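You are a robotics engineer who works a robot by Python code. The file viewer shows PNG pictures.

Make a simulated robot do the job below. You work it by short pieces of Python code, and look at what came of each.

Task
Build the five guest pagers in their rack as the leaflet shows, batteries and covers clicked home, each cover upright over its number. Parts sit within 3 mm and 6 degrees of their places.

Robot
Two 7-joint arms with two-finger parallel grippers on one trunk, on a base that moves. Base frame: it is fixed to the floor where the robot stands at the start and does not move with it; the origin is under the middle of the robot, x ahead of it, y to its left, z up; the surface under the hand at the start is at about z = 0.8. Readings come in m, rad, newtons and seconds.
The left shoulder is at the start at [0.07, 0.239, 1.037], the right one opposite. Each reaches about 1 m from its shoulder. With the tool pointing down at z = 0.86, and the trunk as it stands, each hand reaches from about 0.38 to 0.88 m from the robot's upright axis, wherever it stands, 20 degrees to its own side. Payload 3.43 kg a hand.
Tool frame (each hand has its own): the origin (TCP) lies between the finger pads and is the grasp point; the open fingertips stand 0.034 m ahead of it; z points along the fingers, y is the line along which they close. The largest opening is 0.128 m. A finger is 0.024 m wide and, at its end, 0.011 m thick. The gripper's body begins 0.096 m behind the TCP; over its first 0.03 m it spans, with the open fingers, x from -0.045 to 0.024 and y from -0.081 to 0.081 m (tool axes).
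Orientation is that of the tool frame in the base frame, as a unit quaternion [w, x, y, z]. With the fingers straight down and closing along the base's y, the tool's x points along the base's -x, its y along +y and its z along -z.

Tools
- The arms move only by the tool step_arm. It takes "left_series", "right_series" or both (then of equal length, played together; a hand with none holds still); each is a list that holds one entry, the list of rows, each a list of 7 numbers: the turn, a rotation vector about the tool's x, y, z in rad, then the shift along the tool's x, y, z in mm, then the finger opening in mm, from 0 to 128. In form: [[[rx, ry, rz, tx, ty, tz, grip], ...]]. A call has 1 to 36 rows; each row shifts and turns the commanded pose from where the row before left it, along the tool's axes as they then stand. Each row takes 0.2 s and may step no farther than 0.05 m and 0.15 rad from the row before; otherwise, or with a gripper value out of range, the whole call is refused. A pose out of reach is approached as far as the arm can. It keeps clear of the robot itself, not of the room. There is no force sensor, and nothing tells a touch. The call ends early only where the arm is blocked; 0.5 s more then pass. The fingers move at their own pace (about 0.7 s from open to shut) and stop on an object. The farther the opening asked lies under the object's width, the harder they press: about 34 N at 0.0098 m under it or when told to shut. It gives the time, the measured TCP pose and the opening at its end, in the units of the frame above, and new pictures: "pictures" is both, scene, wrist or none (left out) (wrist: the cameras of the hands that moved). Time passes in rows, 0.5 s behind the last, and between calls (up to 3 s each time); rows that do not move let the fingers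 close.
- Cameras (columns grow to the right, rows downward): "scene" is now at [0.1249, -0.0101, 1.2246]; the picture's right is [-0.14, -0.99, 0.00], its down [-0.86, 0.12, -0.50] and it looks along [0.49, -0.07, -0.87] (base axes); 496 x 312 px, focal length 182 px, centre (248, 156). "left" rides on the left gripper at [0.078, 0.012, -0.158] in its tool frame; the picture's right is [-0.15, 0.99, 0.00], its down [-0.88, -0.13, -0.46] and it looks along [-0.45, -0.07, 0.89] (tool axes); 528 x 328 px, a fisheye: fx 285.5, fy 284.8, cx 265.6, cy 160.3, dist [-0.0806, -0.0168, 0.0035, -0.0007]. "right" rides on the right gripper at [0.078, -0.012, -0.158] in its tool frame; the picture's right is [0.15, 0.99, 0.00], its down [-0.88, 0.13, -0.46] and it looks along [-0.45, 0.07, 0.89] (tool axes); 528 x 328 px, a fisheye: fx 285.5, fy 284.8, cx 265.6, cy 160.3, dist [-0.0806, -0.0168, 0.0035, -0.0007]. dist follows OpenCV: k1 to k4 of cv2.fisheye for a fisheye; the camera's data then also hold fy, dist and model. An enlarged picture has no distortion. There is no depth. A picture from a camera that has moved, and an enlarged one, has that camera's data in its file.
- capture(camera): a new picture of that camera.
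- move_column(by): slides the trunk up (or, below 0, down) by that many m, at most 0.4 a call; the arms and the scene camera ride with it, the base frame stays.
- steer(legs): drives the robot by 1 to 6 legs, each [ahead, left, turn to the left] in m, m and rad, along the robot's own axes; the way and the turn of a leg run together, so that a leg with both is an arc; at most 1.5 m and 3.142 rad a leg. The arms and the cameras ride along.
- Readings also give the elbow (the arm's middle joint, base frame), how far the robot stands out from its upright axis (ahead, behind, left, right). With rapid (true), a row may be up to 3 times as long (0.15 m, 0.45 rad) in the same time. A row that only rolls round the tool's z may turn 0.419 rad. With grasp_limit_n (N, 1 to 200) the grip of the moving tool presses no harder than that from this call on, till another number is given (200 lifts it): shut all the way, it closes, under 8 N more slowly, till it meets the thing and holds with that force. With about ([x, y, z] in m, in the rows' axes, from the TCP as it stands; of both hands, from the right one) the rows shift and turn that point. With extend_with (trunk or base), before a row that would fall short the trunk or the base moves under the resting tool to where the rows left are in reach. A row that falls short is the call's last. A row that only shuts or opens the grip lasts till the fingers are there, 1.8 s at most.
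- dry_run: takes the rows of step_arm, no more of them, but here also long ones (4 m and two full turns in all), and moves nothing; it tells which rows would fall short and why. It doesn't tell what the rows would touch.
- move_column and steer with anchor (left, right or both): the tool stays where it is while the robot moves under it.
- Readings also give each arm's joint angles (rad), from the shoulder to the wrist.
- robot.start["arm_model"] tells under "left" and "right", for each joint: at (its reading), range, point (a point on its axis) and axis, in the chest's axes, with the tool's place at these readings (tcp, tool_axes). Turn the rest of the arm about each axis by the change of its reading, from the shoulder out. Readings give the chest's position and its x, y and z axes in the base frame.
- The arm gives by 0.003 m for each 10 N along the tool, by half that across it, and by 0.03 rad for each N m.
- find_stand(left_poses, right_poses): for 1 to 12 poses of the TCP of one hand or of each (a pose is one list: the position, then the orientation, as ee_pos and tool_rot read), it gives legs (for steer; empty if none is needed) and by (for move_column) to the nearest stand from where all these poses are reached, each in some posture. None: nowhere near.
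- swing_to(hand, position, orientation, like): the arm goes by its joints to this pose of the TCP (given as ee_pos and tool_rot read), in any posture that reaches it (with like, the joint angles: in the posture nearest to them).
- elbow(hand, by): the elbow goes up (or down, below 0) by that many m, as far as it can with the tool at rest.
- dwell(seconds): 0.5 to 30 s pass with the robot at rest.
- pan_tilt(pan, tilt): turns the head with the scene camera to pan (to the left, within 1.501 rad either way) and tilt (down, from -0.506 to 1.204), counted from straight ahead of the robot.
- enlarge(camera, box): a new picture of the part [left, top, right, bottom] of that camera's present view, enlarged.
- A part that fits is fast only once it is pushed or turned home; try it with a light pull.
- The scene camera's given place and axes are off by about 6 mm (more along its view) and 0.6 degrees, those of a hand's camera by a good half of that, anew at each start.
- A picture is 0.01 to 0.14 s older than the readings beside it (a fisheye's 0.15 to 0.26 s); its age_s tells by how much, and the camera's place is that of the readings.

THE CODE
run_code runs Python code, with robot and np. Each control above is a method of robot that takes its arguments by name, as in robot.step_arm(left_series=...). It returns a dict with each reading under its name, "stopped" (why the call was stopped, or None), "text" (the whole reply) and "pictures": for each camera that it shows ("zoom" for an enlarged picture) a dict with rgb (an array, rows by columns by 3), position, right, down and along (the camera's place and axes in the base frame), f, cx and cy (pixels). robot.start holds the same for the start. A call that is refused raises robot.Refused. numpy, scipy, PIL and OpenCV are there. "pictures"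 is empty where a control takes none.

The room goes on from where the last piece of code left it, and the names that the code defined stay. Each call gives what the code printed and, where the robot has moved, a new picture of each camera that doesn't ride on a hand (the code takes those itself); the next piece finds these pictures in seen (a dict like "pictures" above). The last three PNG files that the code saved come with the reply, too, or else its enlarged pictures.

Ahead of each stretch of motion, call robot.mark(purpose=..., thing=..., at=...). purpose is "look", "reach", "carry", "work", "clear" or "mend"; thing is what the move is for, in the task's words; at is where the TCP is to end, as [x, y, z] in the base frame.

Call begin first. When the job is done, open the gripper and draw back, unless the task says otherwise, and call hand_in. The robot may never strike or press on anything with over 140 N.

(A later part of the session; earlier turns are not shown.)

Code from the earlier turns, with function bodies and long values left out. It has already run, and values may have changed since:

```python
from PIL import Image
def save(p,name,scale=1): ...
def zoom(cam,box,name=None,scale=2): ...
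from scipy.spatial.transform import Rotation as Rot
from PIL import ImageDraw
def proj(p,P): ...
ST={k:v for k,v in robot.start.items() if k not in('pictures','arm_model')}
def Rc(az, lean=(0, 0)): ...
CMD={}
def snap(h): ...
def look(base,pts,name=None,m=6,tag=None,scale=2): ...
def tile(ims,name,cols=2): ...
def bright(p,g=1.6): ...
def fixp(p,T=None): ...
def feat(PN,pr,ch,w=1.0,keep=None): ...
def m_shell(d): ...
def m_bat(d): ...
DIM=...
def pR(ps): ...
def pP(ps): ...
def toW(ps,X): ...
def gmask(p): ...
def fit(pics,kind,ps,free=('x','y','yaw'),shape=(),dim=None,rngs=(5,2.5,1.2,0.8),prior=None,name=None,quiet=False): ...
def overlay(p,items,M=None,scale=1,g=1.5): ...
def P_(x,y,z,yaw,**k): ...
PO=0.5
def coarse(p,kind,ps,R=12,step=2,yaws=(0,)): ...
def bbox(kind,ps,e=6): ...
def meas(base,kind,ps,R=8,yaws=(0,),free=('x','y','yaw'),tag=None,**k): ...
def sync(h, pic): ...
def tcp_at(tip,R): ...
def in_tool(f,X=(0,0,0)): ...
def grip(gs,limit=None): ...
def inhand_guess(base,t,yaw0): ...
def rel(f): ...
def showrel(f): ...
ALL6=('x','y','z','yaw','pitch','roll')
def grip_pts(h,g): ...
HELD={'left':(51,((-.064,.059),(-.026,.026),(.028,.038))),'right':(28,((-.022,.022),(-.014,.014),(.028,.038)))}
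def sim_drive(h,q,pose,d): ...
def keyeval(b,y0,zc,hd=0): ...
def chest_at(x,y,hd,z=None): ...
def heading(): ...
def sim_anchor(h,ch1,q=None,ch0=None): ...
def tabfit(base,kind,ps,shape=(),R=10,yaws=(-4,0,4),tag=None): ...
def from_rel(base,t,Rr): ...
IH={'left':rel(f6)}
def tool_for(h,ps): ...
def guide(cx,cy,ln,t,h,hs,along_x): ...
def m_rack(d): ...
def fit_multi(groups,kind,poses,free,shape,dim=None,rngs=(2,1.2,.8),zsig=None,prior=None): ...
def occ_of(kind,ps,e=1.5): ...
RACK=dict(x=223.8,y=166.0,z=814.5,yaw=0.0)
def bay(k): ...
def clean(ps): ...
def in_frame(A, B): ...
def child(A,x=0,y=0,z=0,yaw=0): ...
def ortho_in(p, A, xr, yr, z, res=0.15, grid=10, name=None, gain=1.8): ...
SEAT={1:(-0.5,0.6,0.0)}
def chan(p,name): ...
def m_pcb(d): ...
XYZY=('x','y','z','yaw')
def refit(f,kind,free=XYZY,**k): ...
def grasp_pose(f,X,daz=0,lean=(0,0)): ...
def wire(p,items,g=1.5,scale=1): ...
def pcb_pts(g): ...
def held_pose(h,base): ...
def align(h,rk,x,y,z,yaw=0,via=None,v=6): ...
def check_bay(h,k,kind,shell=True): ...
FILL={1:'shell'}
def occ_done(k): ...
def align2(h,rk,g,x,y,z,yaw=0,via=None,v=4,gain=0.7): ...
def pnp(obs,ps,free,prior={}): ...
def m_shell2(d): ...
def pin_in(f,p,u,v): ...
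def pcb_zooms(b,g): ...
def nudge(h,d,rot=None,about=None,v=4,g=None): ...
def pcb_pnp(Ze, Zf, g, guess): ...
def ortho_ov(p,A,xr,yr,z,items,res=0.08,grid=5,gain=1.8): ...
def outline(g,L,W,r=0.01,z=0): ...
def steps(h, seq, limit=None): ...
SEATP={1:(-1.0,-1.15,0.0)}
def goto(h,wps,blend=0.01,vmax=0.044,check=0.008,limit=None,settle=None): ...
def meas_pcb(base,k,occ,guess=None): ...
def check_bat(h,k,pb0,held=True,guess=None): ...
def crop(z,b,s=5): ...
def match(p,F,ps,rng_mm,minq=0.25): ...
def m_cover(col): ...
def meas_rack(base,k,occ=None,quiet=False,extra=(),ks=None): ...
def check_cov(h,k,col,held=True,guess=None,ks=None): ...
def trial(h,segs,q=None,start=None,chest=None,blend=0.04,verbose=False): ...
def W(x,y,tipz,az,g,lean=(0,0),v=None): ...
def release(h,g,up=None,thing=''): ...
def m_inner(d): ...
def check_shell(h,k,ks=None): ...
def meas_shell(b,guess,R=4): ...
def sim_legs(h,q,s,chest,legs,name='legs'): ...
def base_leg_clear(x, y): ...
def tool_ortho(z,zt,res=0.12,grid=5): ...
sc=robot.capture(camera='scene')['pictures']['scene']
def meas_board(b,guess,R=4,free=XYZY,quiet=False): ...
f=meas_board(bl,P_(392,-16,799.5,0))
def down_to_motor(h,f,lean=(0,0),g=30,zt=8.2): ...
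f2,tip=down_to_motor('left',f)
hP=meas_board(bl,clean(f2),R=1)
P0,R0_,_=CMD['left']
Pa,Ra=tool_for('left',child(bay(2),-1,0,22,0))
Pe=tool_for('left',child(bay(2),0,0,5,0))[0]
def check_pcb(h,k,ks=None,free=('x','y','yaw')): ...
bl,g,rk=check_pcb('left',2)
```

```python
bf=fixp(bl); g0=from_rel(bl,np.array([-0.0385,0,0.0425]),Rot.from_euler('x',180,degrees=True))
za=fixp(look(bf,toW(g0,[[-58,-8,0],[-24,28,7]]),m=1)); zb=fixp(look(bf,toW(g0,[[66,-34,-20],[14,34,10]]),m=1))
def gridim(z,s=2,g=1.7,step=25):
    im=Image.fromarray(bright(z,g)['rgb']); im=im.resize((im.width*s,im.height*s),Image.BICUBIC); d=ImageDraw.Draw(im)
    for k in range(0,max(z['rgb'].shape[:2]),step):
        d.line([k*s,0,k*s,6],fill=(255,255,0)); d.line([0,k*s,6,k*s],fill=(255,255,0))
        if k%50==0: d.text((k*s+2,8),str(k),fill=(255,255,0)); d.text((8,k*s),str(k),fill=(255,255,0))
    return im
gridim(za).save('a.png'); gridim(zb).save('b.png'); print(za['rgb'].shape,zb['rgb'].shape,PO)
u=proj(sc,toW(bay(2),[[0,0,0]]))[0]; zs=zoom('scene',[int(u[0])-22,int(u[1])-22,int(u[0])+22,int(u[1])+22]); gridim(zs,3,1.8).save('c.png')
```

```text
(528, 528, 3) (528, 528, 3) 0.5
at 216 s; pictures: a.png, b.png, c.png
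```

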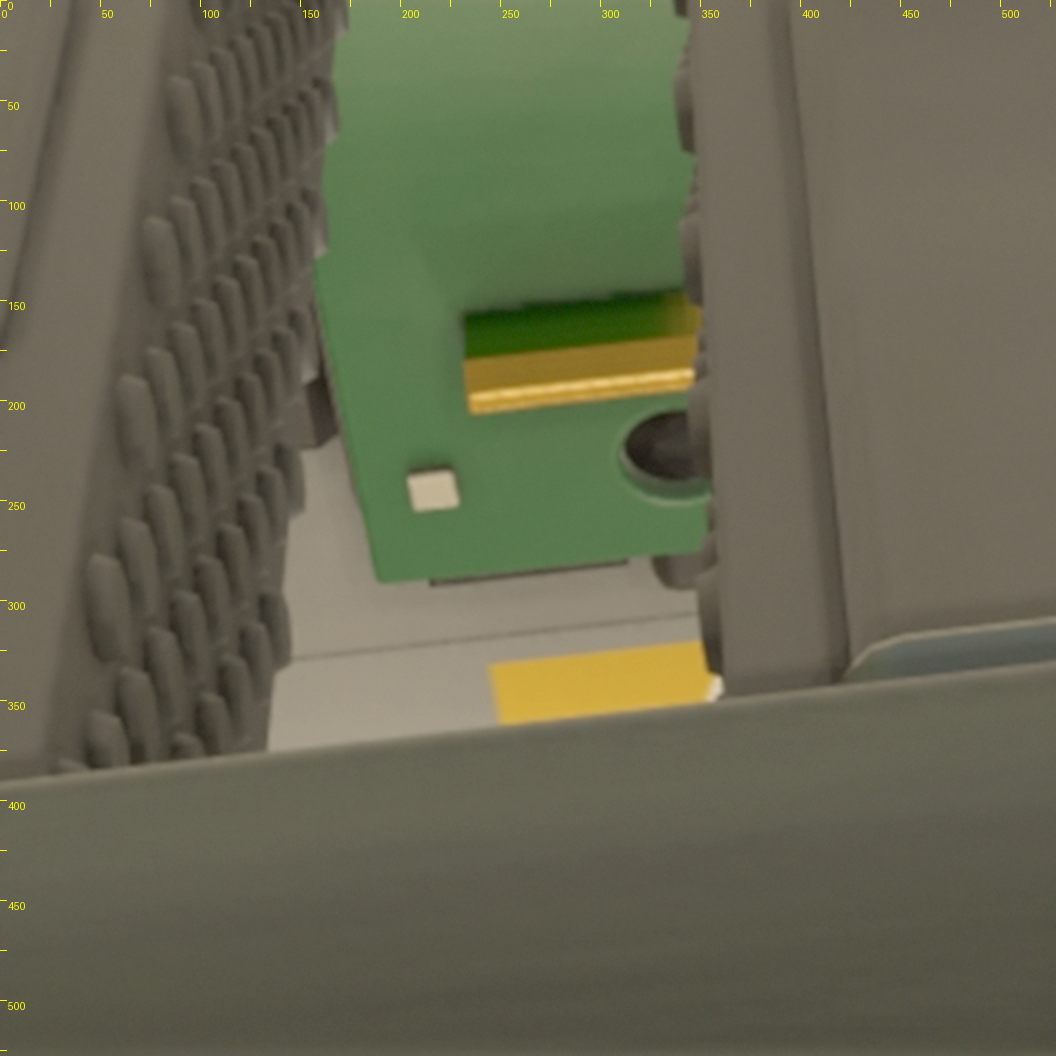

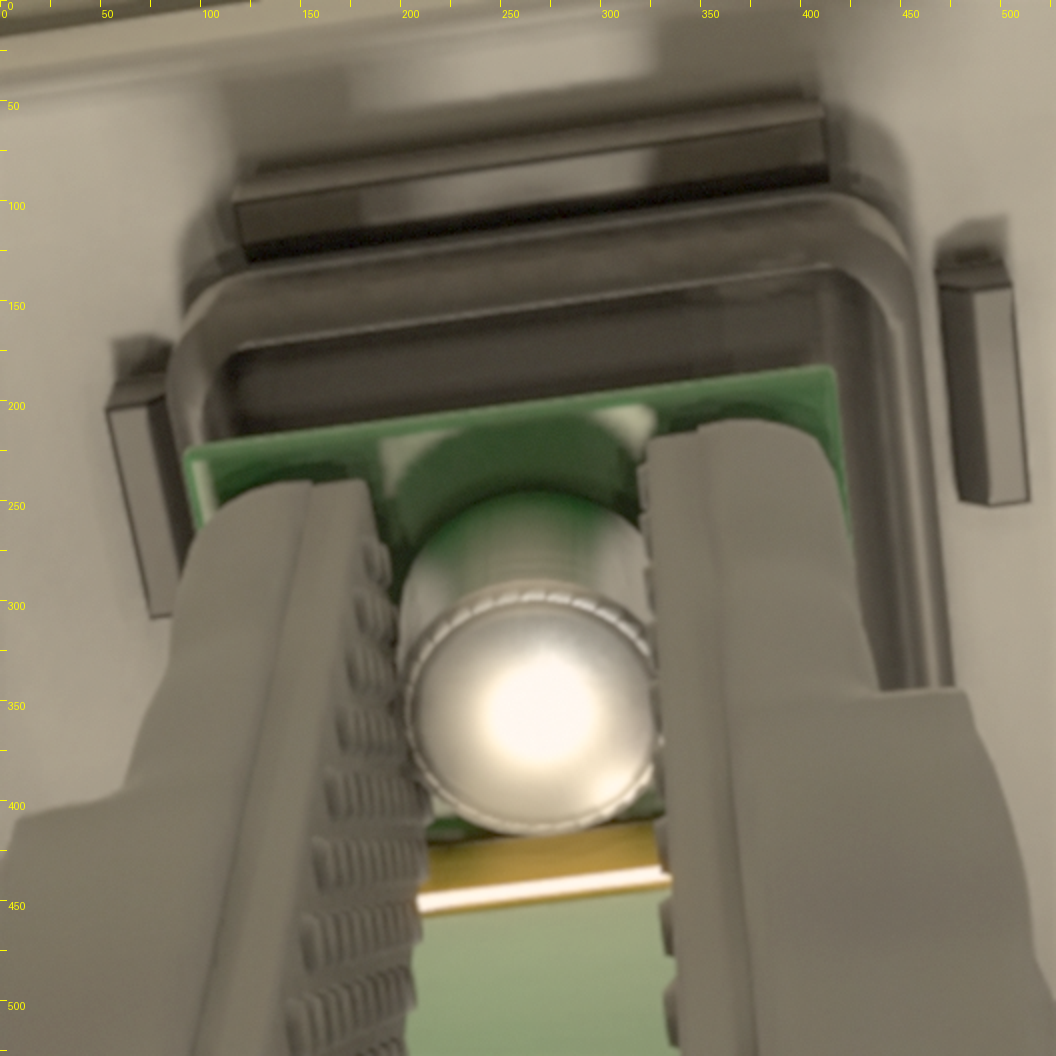

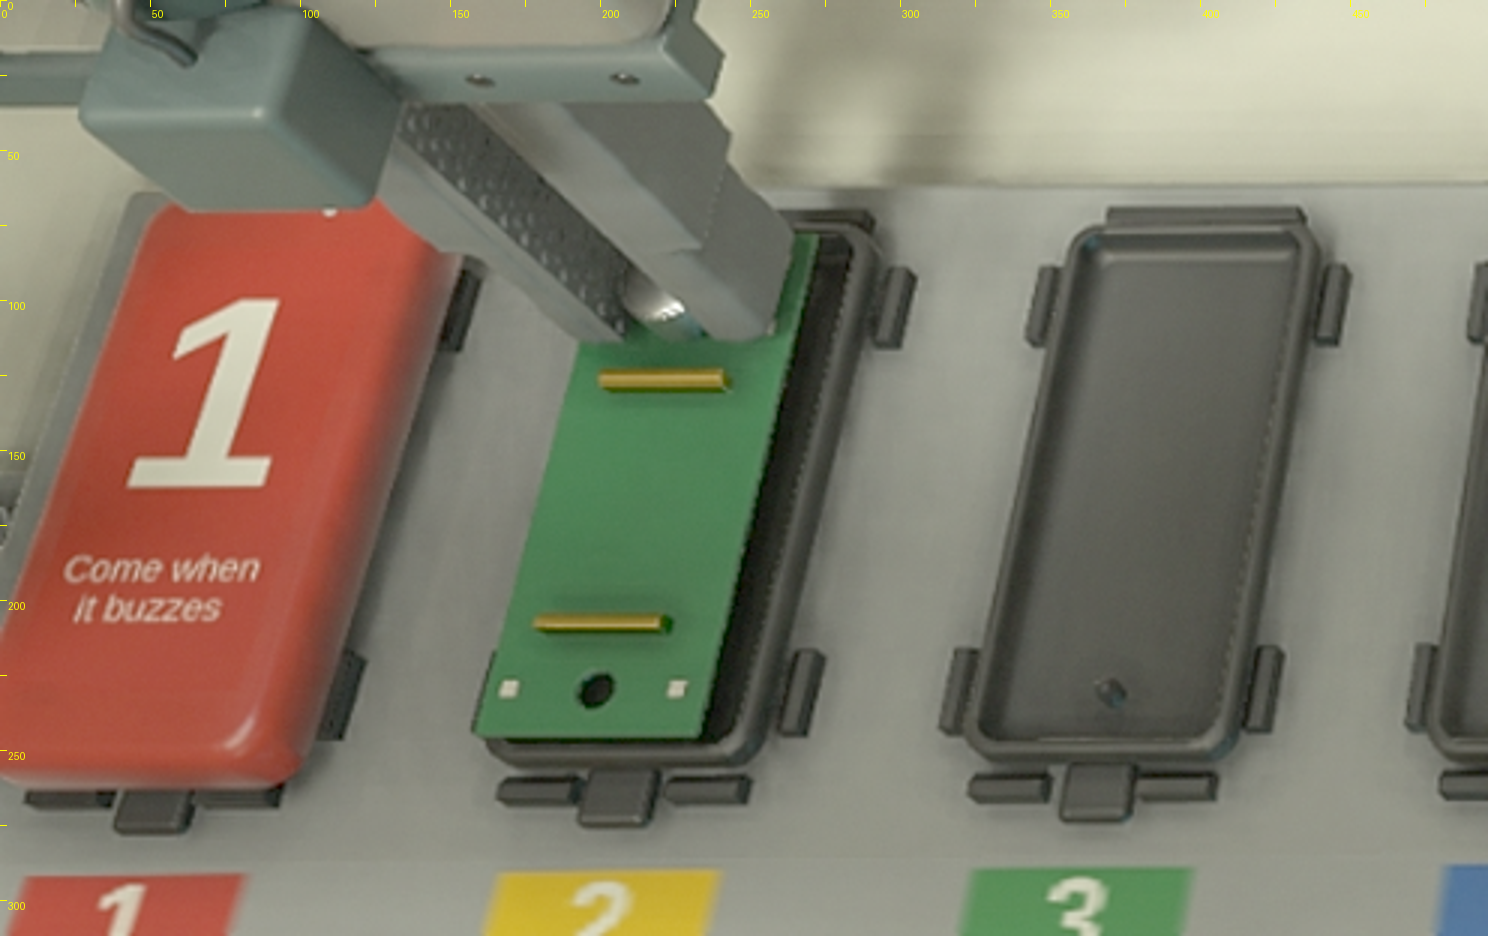

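```python
gp=pcb_pnp(za,zb,g0,[(216.5,245),(189.5,291),(92,223.5),(416.5,183),(266,357)]); gp['pic']=zb; showrel(gp); print({k:round(float(v),2) for k,v in clean(gp).items()})
def meas_rack4(base,k,occ,ks=None,quiet=False):
    rk=meas_rack(base,k,occ,quiet=True,ks=ks or [j for j in range(k-2,k+3) if 1<=j<=5])
    f=fit(rk['pics'],'rack',dict(bay(k),x=RACK['x']-1),free=XYZY,dim=rk['dim'],rngs=(3,2,1.2,.8),quiet=quiet)
    for c in ('pic','pics','dim'): f[c]=rk[c]
    f['img']=overlay(f['pic'],[('rack',f,f['dim'])]); return f
rk=meas_rack4(bl,2,occ_of('pcb',gp,1)+occ_of('shell',bay(2))+occ_done(2),ks=(1,2,3,4,5)); print(in_frame(rk,gp))
s_=child(rk,-0.5,0.4,0,0.4)
I=ortho_ov(zb,rk,(25,68),(-35,35),11.5,[(outline(s_,104.5,44.6,3,11.5),(255,255,0))],0.07,5,2.2); I.save('a.png')
tile([overlay(p,[('rack',rk,rk['dim'])]) for p in rk['pics']],'b.png',3)
```

```text
pnp rms 0.28
  in tool [-35.41  -0.26  40.14] ypr [-0.64 -3.9  -0.64]
{'x': 223.73, 'y': 79.76, 'z': 834.79, 'yaw': -0.37, 'pitch': -3.7, 'roll': -0.84}
rack {'x': 225.08, 'y': 76.87, 'z': 814.38, 'yaw': -0.27, 'n': 136.0, 'rms': 0.16} of 162 {}
(array([-1.3681,  2.8812, 20.4115]), array([-0.1016, -3.7017, -0.837 ]))
at 216 s; pictures: a.png, b.png
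```

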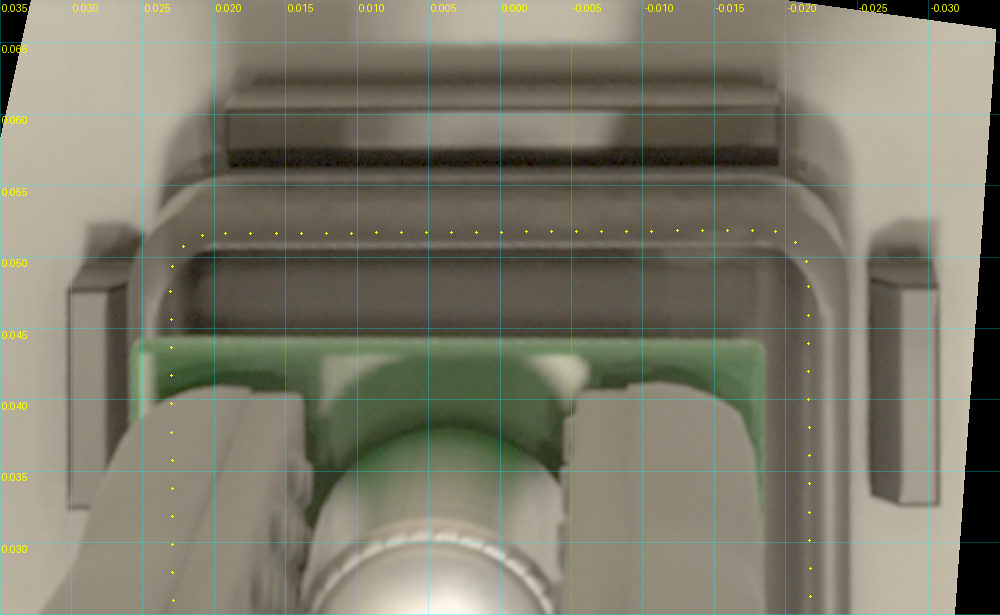

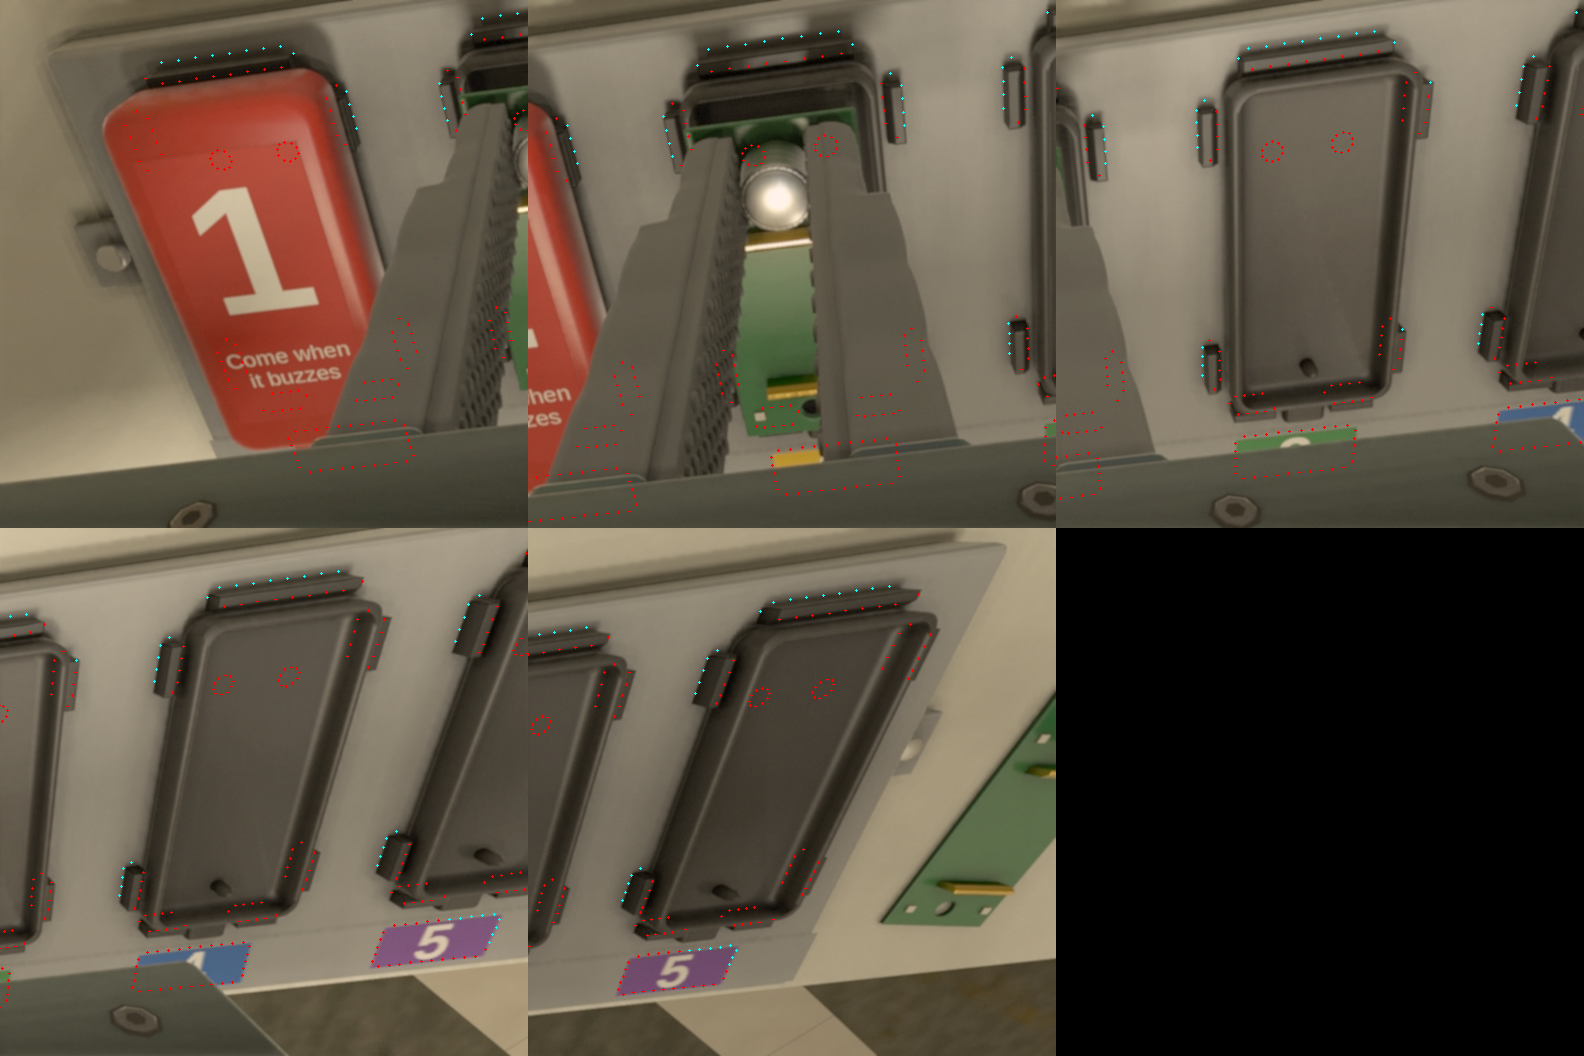

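```python
def scene_rack(k,occ=(),box=22):
    sc=robot.capture(camera='scene')['pictures']['scene']; u=proj(sc,toW(bay(k),[[-10,0,0]]))[0]
    z=zoom('scene',[int(u[0])-34,int(u[1])-22,int(u[0])+34,int(u[1])+21]); return z
def shifted(p,d):
    q={k:v for k,v in p.items() if k!='_mask'}; q['position']=np.array(p['position'])+d; return q
def tie_scene(z,rk,k,occ,toolT=None,gr=None):
    z=dict(z); z['T']=toolT; z['grip']=gr; z['occ']=occ; z.pop('_mask',None)
    d=dict(DIM['rack'],bays=tuple(j for j in (k-1,k,k+1) if 1<=j<=5),ref=k)
    q=shifted(z,[0,0,0]); 
    for rg in ((6,4),(2.5,1.5,1)):
        f=fit(q,'rack',dict(clean(rk)),free=('x','y'),dim=d,rngs=rg,quiet=True); q=shifted(q,pP(rk)-pP(f))
    print('scene shift',((q['position']-z['position'])*1000).round(1),'n',f['n'],'rms %.2f'%f['rms']); return q,f
occ=occ_of('pcb',gp,1)+occ_of('shell',bay(2))+occ_done(2)
q,fr=tie_scene(zs,rk,2,occ,zb['T'],0.017)
obs=[(za,216.5,245,(-42,16,1.8)),(za,189.5,291,(-50,21,1.6)),(zb,92,223.5,(50,21,1.6)),(zb,416.5,183,(50,-21,1.6)),(zb,266,357,(36,0,14.2))]
obs2=[(q,u_/3,v_/3,X) for u_,v_,X in ((472,732,(-50,21,1.6)),(700,736,(-50,-21,1.0)),(818,235,(50,-21,1.0)),(509,689,(-42,16,1.8)),(677,689,(-42,-16,1.8)))]
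gq=pnp(obs+obs2,g0,ALL6); gq['pic']=zb; showrel(gq); print(in_frame(rk,gq))
fr['img'].resize((992,624)).save('a.png')
```

```text
scene shift [ 4.8 -5.6  0. ] n 41 rms 0.55
pnp rms 0.4
  in tool [-35.76  -0.35  41.21] ypr [-0.77 -4.03  1.28]
(array([-1.7254,  2.96  , 19.3342]), array([-0.2331, -3.8248,  1.0855]))
at 216 s; pictures: a.png
```

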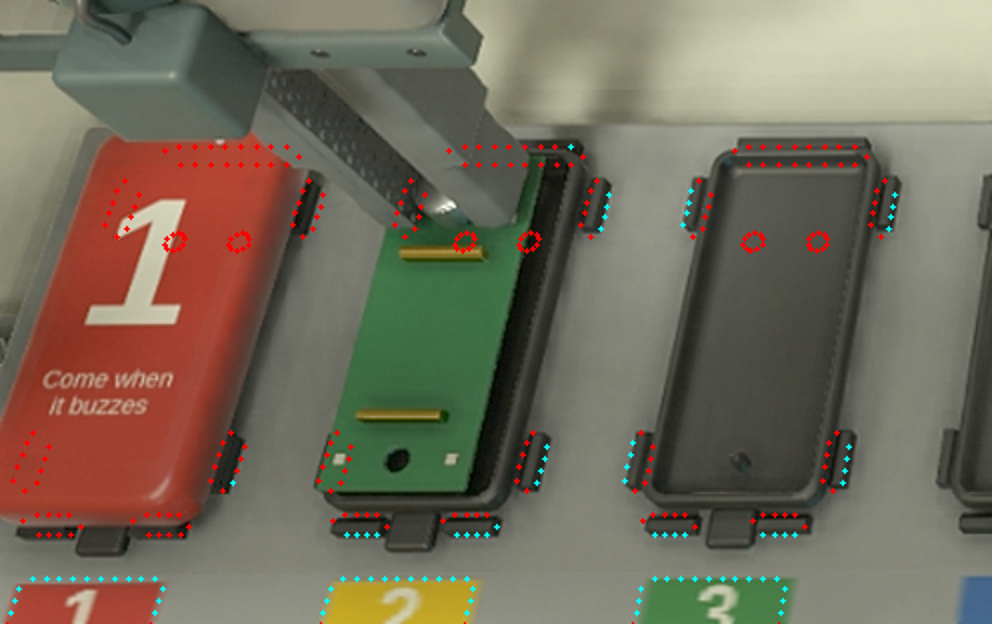

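```python
gm={k:(gp[k]+gq[k])/2 for k in clean(gp)}; gm['pic']=zb; IH['left']=rel(gm); showrel(gm)
r=align('left',rk,-1.7,0.4,15.5,0.4,v=5)
def pcb_views(h,k):
    b=snap(h); bf=fixp(b); g=held_pose(h,b)
    za=fixp(look(bf,toW(g,[[-58,-8,0],[-24,28,7]]),m=1)); zb=fixp(look(bf,toW(g,[[66,-34,-14],[14,34,10]]),m=1))
    sc=robot.capture(camera='scene')['pictures']['scene']; u=proj(sc,toW(bay(k),[[0,0,0]]))[0]; zs=zoom('scene',[int(u[0])-22,int(u[1])-22,int(u[0])+22,int(u[1])+22])
    return b,g,za,zb,zs
bl,g,za,zb,zs=pcb_views('left',2)
I=ortho_ov(zb,g,(25,68),(-35,35),-3.5,[(outline(g,100,42,.01,0.8),(255,255,0))],0.07,5,2.2); I.save('a.png')
wire(za,pcb_pts(g),1.7,1).save('b.png'); gridim(zs,3,1.8).save('c.png')
```

```text
in tool [-35.58  -0.31  40.68] ypr [-0.71 -3.96  0.32]
left err mm [ 0.5 -1.5 -1.2] deg [ 0.19 -0.18 -0.03] grip 0.0169 elbow [0.0202, 0.288, 1.1675] q [0.464, 1.011, -0.902, 1.925, -2.119, 1.484, 0.778]
at 218 s; pictures: scene, a.png, b.png, c.png
```

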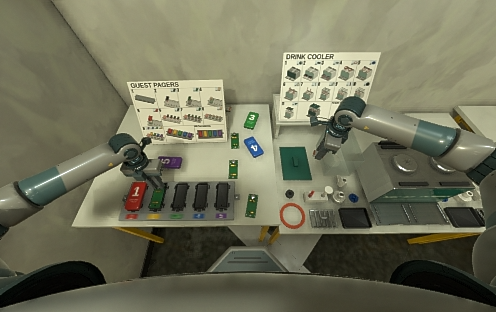

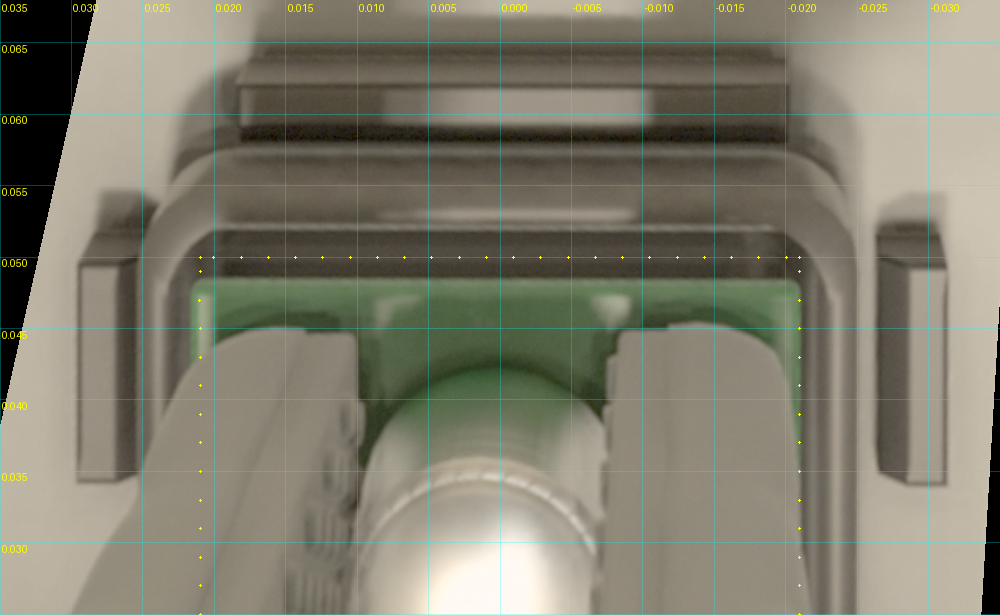

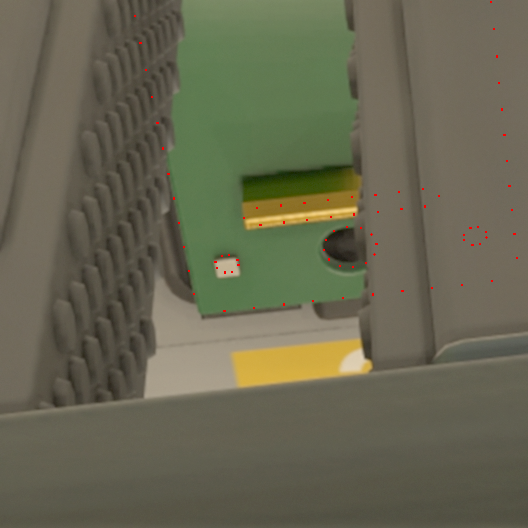

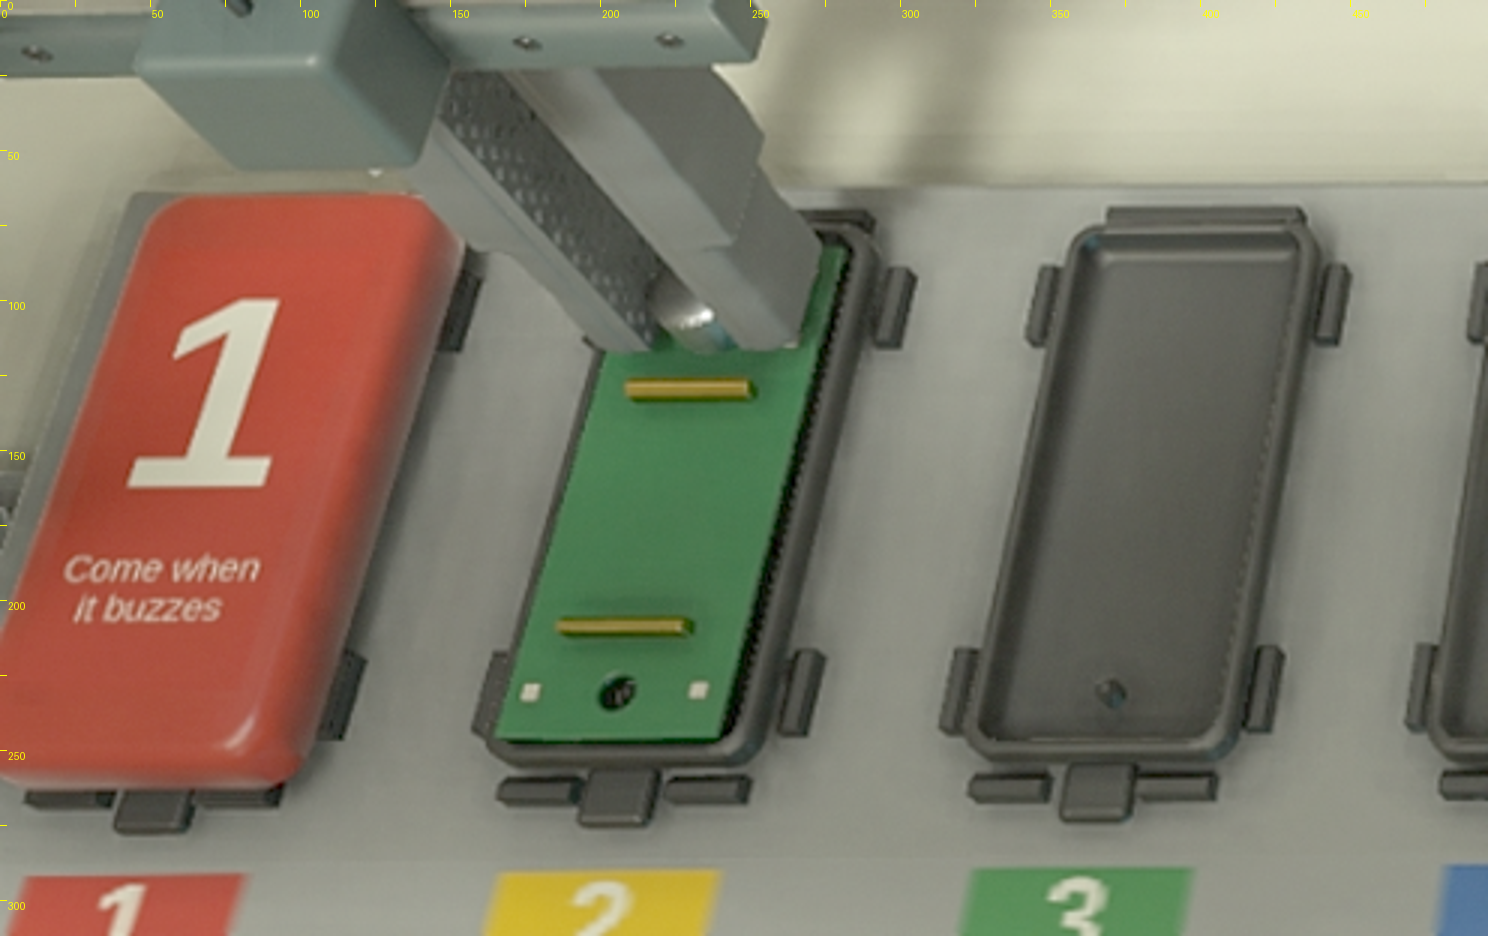

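```python
r=steps('left',[((0,0.3,-8.3),None,4),((0,0,0),None,2)])
bl,g,za,zb,zs=pcb_views('left',2)
I=ortho_ov(zb,g,(25,68),(-35,35),1.6,[(outline(g,100,42,.01,0.8),(255,255,0))],0.07,5,2.2); I.save('a.png')
wire(za,pcb_pts(g),1.7,1).save('b.png'); gridim(zs,3,1.8).save('c.png'); print({k:round(float(v),2) for k,v in g.items()})
```

```text
left err mm [ 0.5 -2.7  1.6] deg [ 0.07  0.05 -0.03] grip 0.0169 elbow [0.0181, 0.2853, 1.1658] q [0.459, 1.004, -0.906, 1.913, -2.126, 1.475, 0.775]
{'x': 223.54, 'y': 75.69, 'z': 823.04, 'yaw': 0.12, 'pitch': 0.03, 'roll': 0.09}
at 219 s; pictures: scene, a.png, b.png, c.png
```

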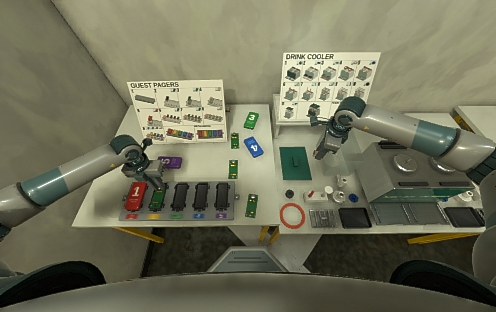

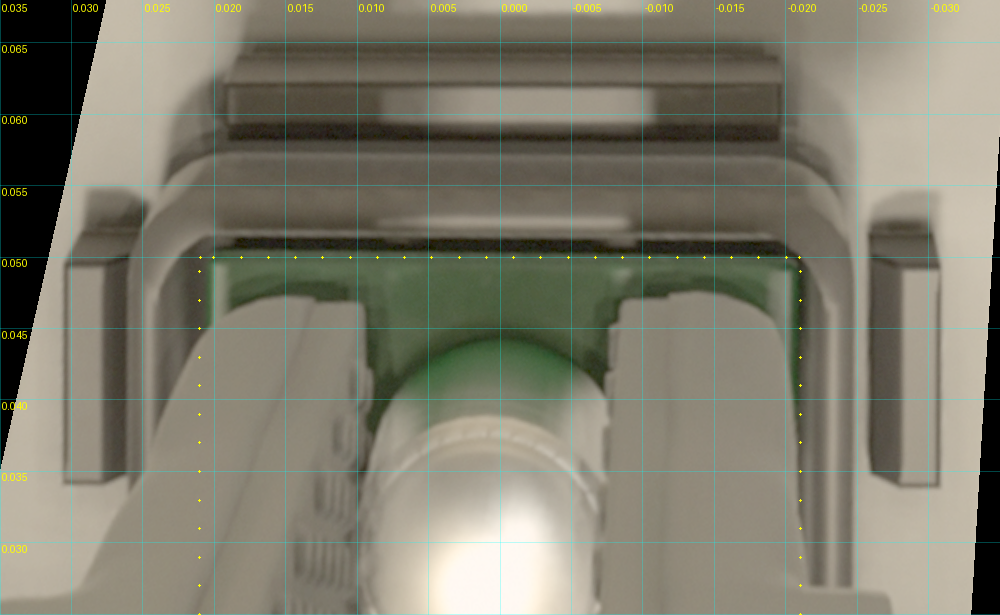

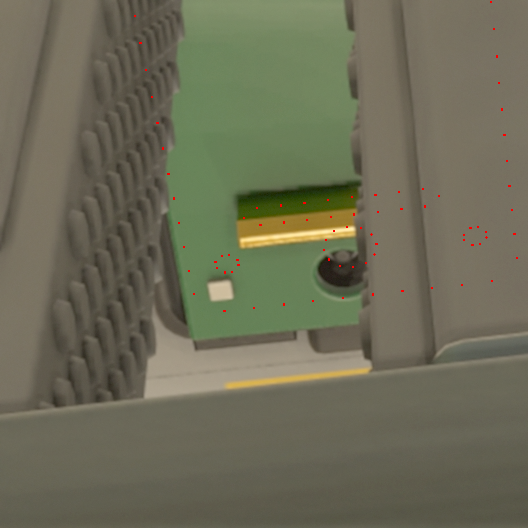

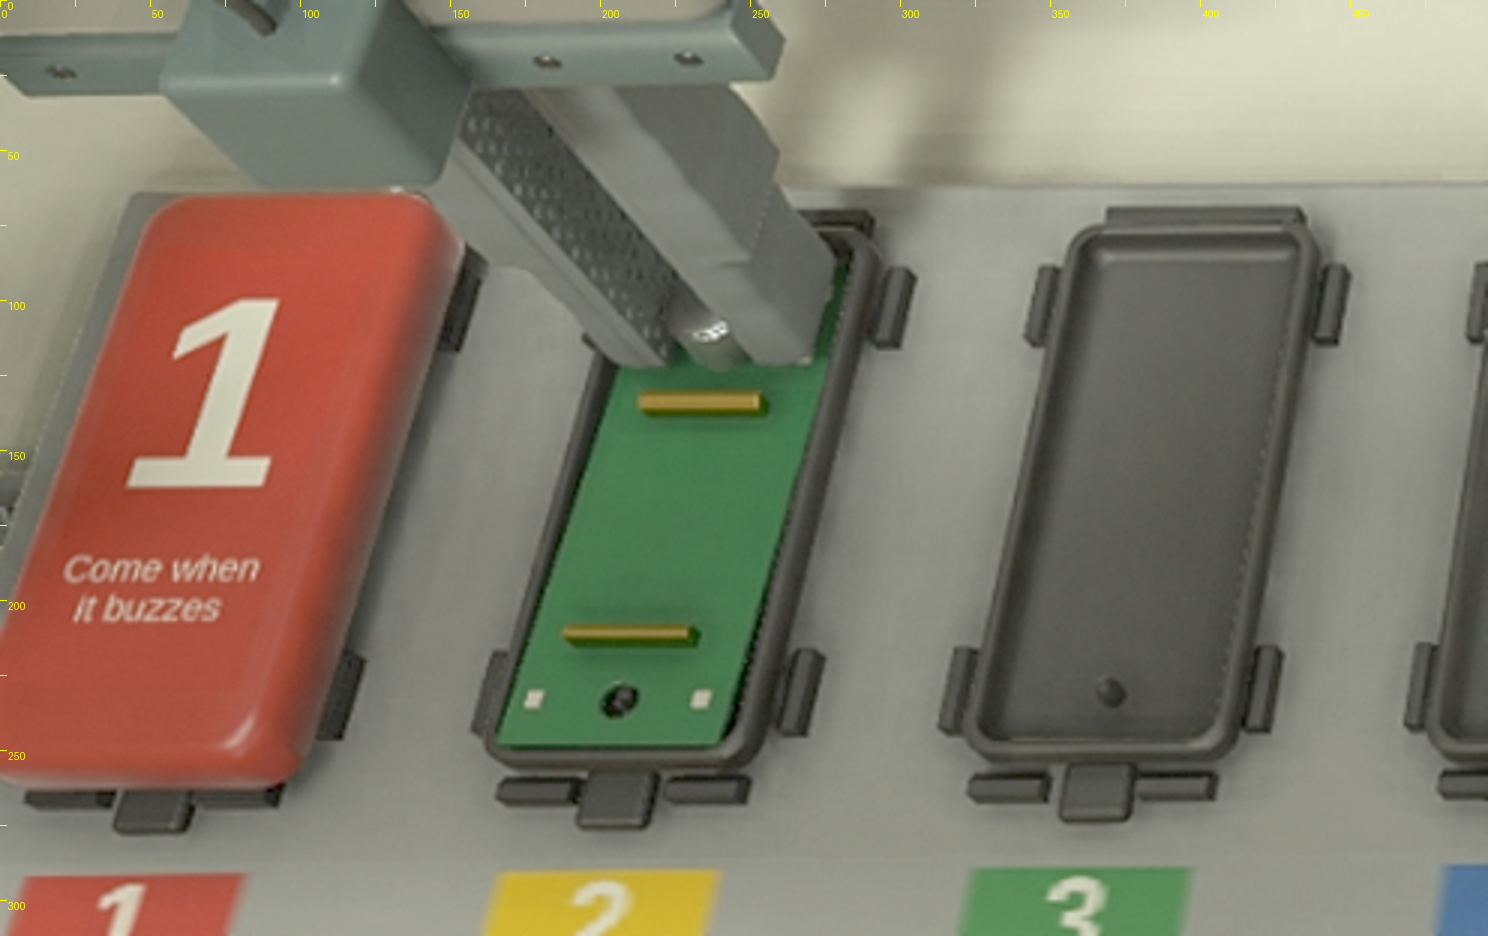

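```python
robot.mark(purpose='mend',thing='circuit board caught on the rim of shell 2',at=[float(v) for v in CMD['left'][0]+[0.001,0,-0.002]])
r=steps('left',[((1.8,0.8,0),None,2),((0,0,0),None,1),((0,0,-1.5),(0,-3,0),3),((0,0,0),None,2)])
bl,g,za,zb,zs=pcb_views('left',2)
I=ortho_ov(zb,g,(25,68),(-35,35),1.6,[(outline(g,100,42,.01,0.8),(255,255,0))],0.07,5,2.2); I.save('a.png')
wire(za,pcb_pts(g),1.7,1).save('b.png'); gridim(zs,3,1.8).save('c.png'); print({k:round(float(v),2) for k,v in g.items()})
```

```text
left err mm [-0.4 -3.8  2.6] deg [ 0.09 -0.39 -0.13] grip 0.0169 elbow [0.0103, 0.2885, 1.1684] q [0.429, 1.021, -0.901, 1.948, -2.176, 1.422, 0.798]
{'x': 224.74, 'y': 75.16, 'z': 820.29, 'yaw': 0.06, 'pitch': -3.35, 'roll': 0.09}
at 221 s; pictures: scene, a.png, b.png, c.png
```

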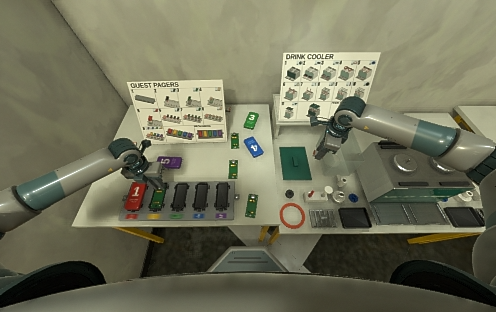

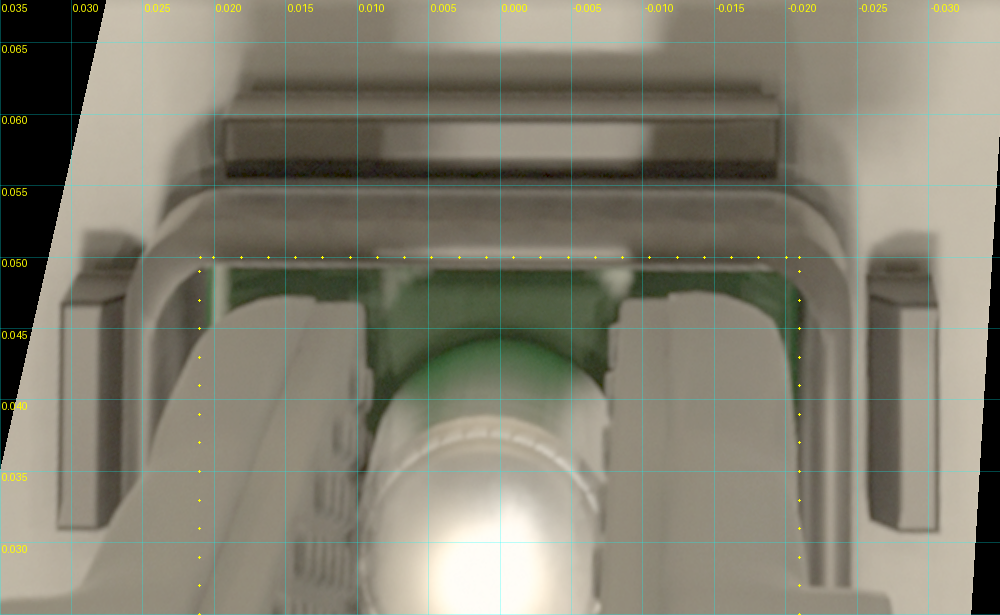

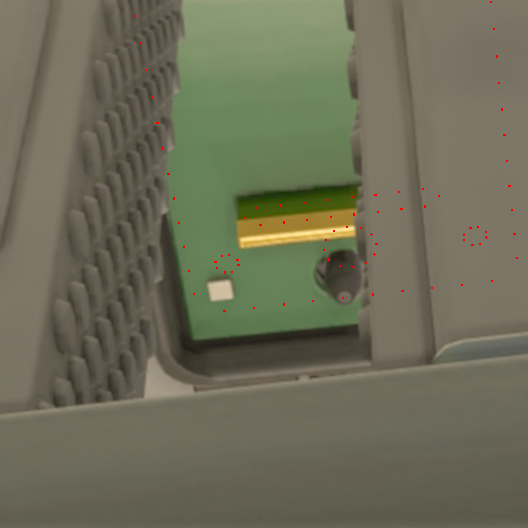

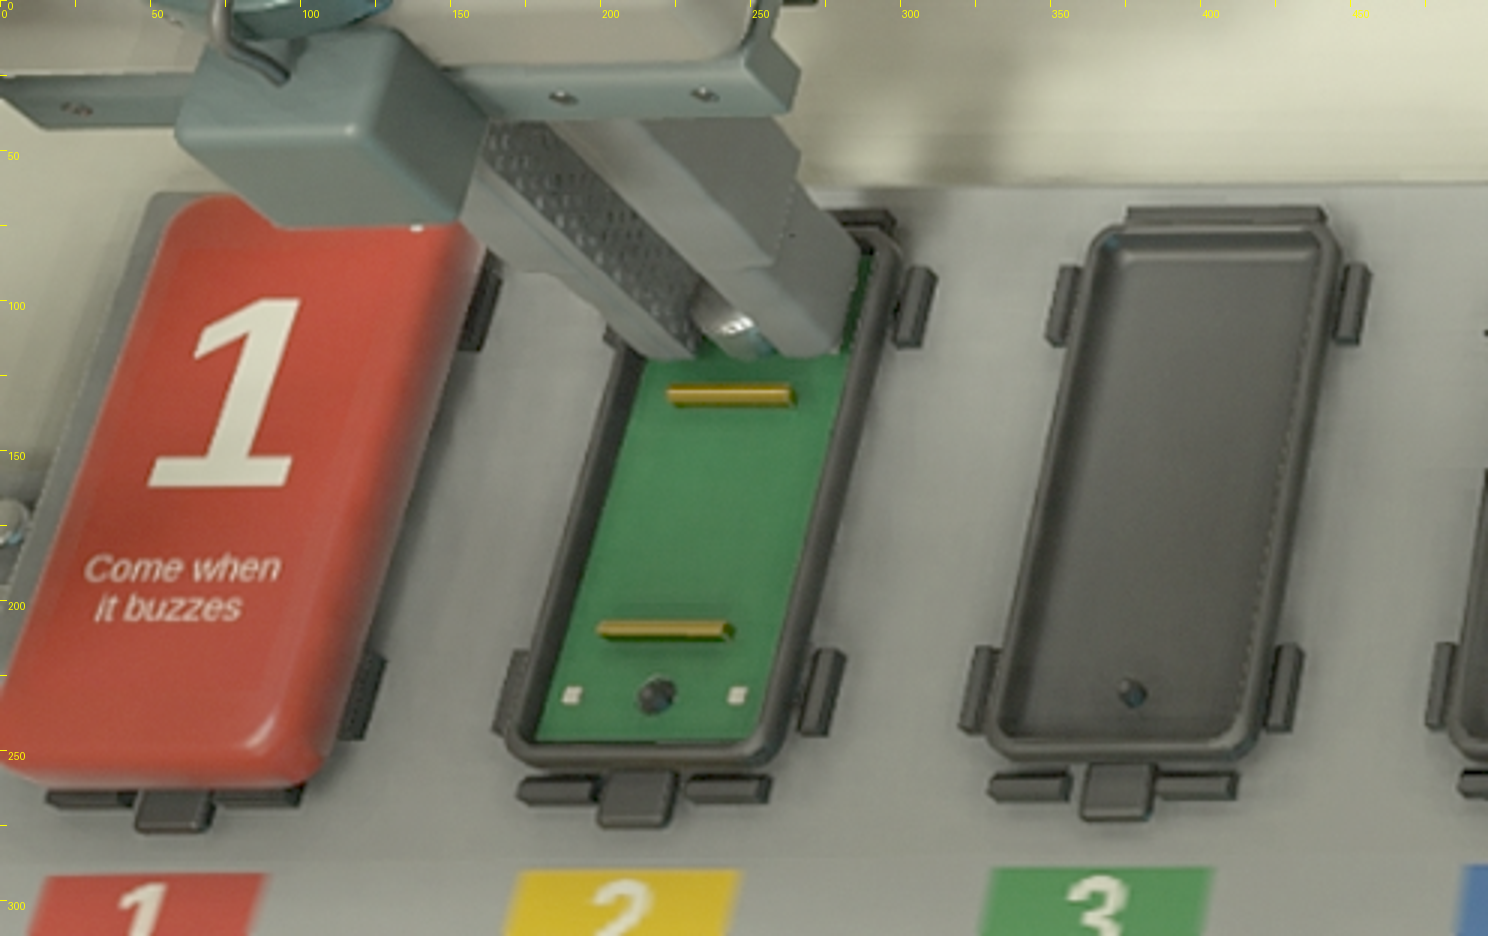

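```python
robot.mark(purpose='clear',thing='circuit board in shell 2',at=[float(v) for v in CMD['left'][0]+[0,0,0.03]])
grip({'left':20.2}); HELD['left']=(0,None)
r=steps('left',[((0,0.5,6),None,2),((0,0,10),None,1),((0,0,10),None,1,32),((0,0,0),None,2,32)])
def check_seated(h,k,ks=None):
    b=snap(h); s=SEAT[k]; g0=child(bay(k),s[0]-1,s[1],5.8,s[2]); 
    g=meas_board(b,g0,R=4,quiet=True)
    rk=meas_rack4(b,k,occ_of('shell',bay(k))+occ_done(k),ks=ks,quiet=True)
    t,a=in_frame(rk,g); print('board in bay',k,t.round(2),a.round(2),'n',g['n'],'rms %.2f'%g['rms'],'| rack',[round(float(rk[c]),1) for c in 'xyz'],'n',rk['n'],'rms %.2f'%rk['rms'])
    g6=refit(g,'pcb',free=ALL6,dim=dict(DIM['pcb'],full=1))
    tile([g['img'],rk['img']],'a.png'); return b,g,rk
bl,g,rk=check_seated('left',2)
u=proj(sc,toW(bay(2),[[0,0,0]]))[0]; zs=zoom('scene',[int(u[0])-22,int(u[1])-22,int(u[0])+22,int(u[1])+22]); gridim(zs,2,1.8).save('c.png')
```

```text
left grip 0.0207
left err mm [-1.  -2.7 -1.7] deg [ 0.21 -0.16  0.1 ] grip 0.0313 elbow [0.0108, 0.2955, 1.1767] q [0.45, 1.042, -0.887, 1.993, -2.149, 1.464, 0.817]
board in bay 2 [-1.71  0.4   3.38] [0. 0. 0.] n 117 rms 0.08 | rack [224.2, 76.5, 818.6] n 111 rms 0.25
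pcb {'x': 222.54, 'y': 76.86, 'z': 822.13, 'yaw': -0.2, 'pitch': -0.06, 'roll': 0.04, 'n': 116.0, 'rms': 0.09} of 117 {}
at 223 s; pictures: scene, a.png, c.png
```

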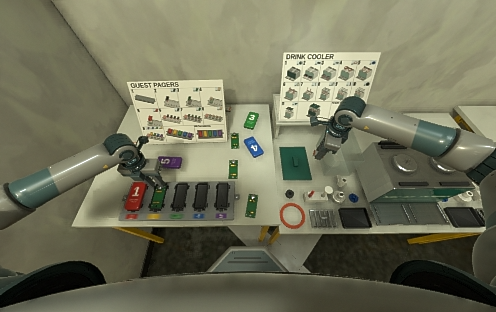

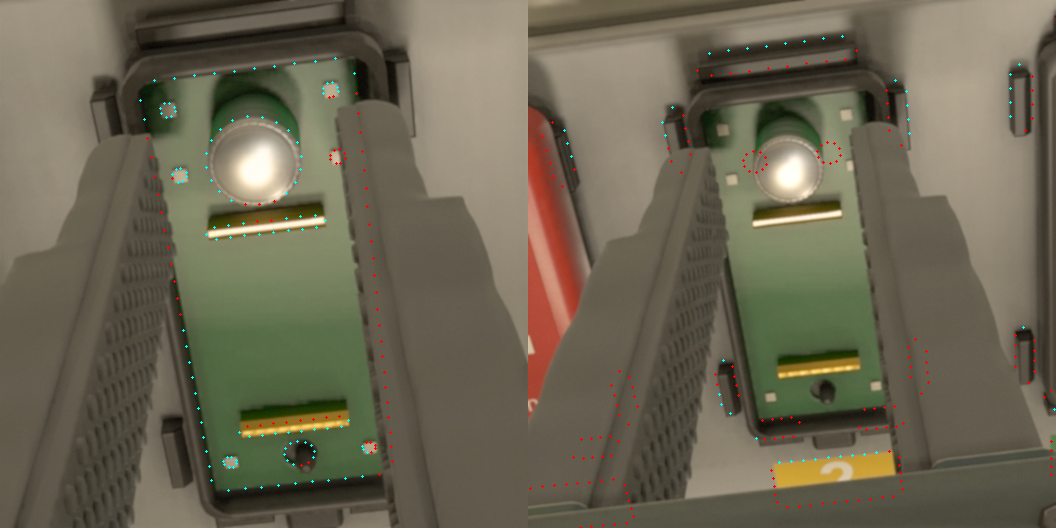

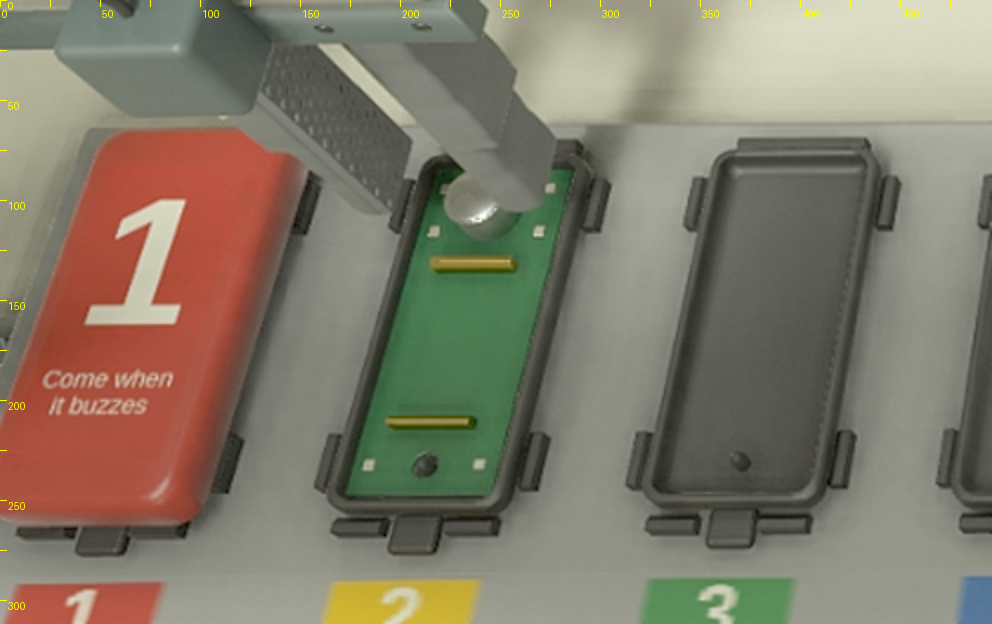

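```python
FILL[2]='pcb'; SEAT.update({2:(0.3,0.4,0.3),3:(0.9,-0.7,0.1),4:(0.3,0.4,0.2),5:(-0.5,0.9,0.0)}); SEATP[2]=(0.2,0.4,0)
DIM['shell'].update(H=11); DIM['inner'].update(Hi=11,Li=103.6,Wi=44.1); PZ=6.2
P0,R0_,_=CMD['left']
robot.mark(purpose='reach',thing='circuit board for bay 3',at=[0.3975,-0.235,0.842])
r=goto('left',[(P0+[0.02,-0.02,0.008],Rc(-5),32),W(390,-220,848,-85,30),W(397.5,-235,829,-90,30,v=20)],blend=0.015,settle=2)
bl=snap('left'); f=meas_board(bl,P_(361.5,-235,799.5,0)); print('motor in tool',in_tool(f,(36,0,0))); f['img'].save('a.png'); save(bl,'b.png',2)
```

```text
left err mm [ 2.  -2.3 -1.5] deg [ 0.4  -0.24  0.24] grip 0.03 elbow [0.2192, 0.0475, 1.1368] q [0.911, 0.335, -1.325, 1.496, -2.196, 1.527, -0.464]
pcb {'x': 361.9, 'y': -233.06, 'z': 800.45, 'yaw': 0.23, 'n': 137.0, 'rms': 0.13} of 151 {}
motor in tool [-4.4011  1.8067 60.8704]
at 227 s; pictures: scene, a.png, b.png
```

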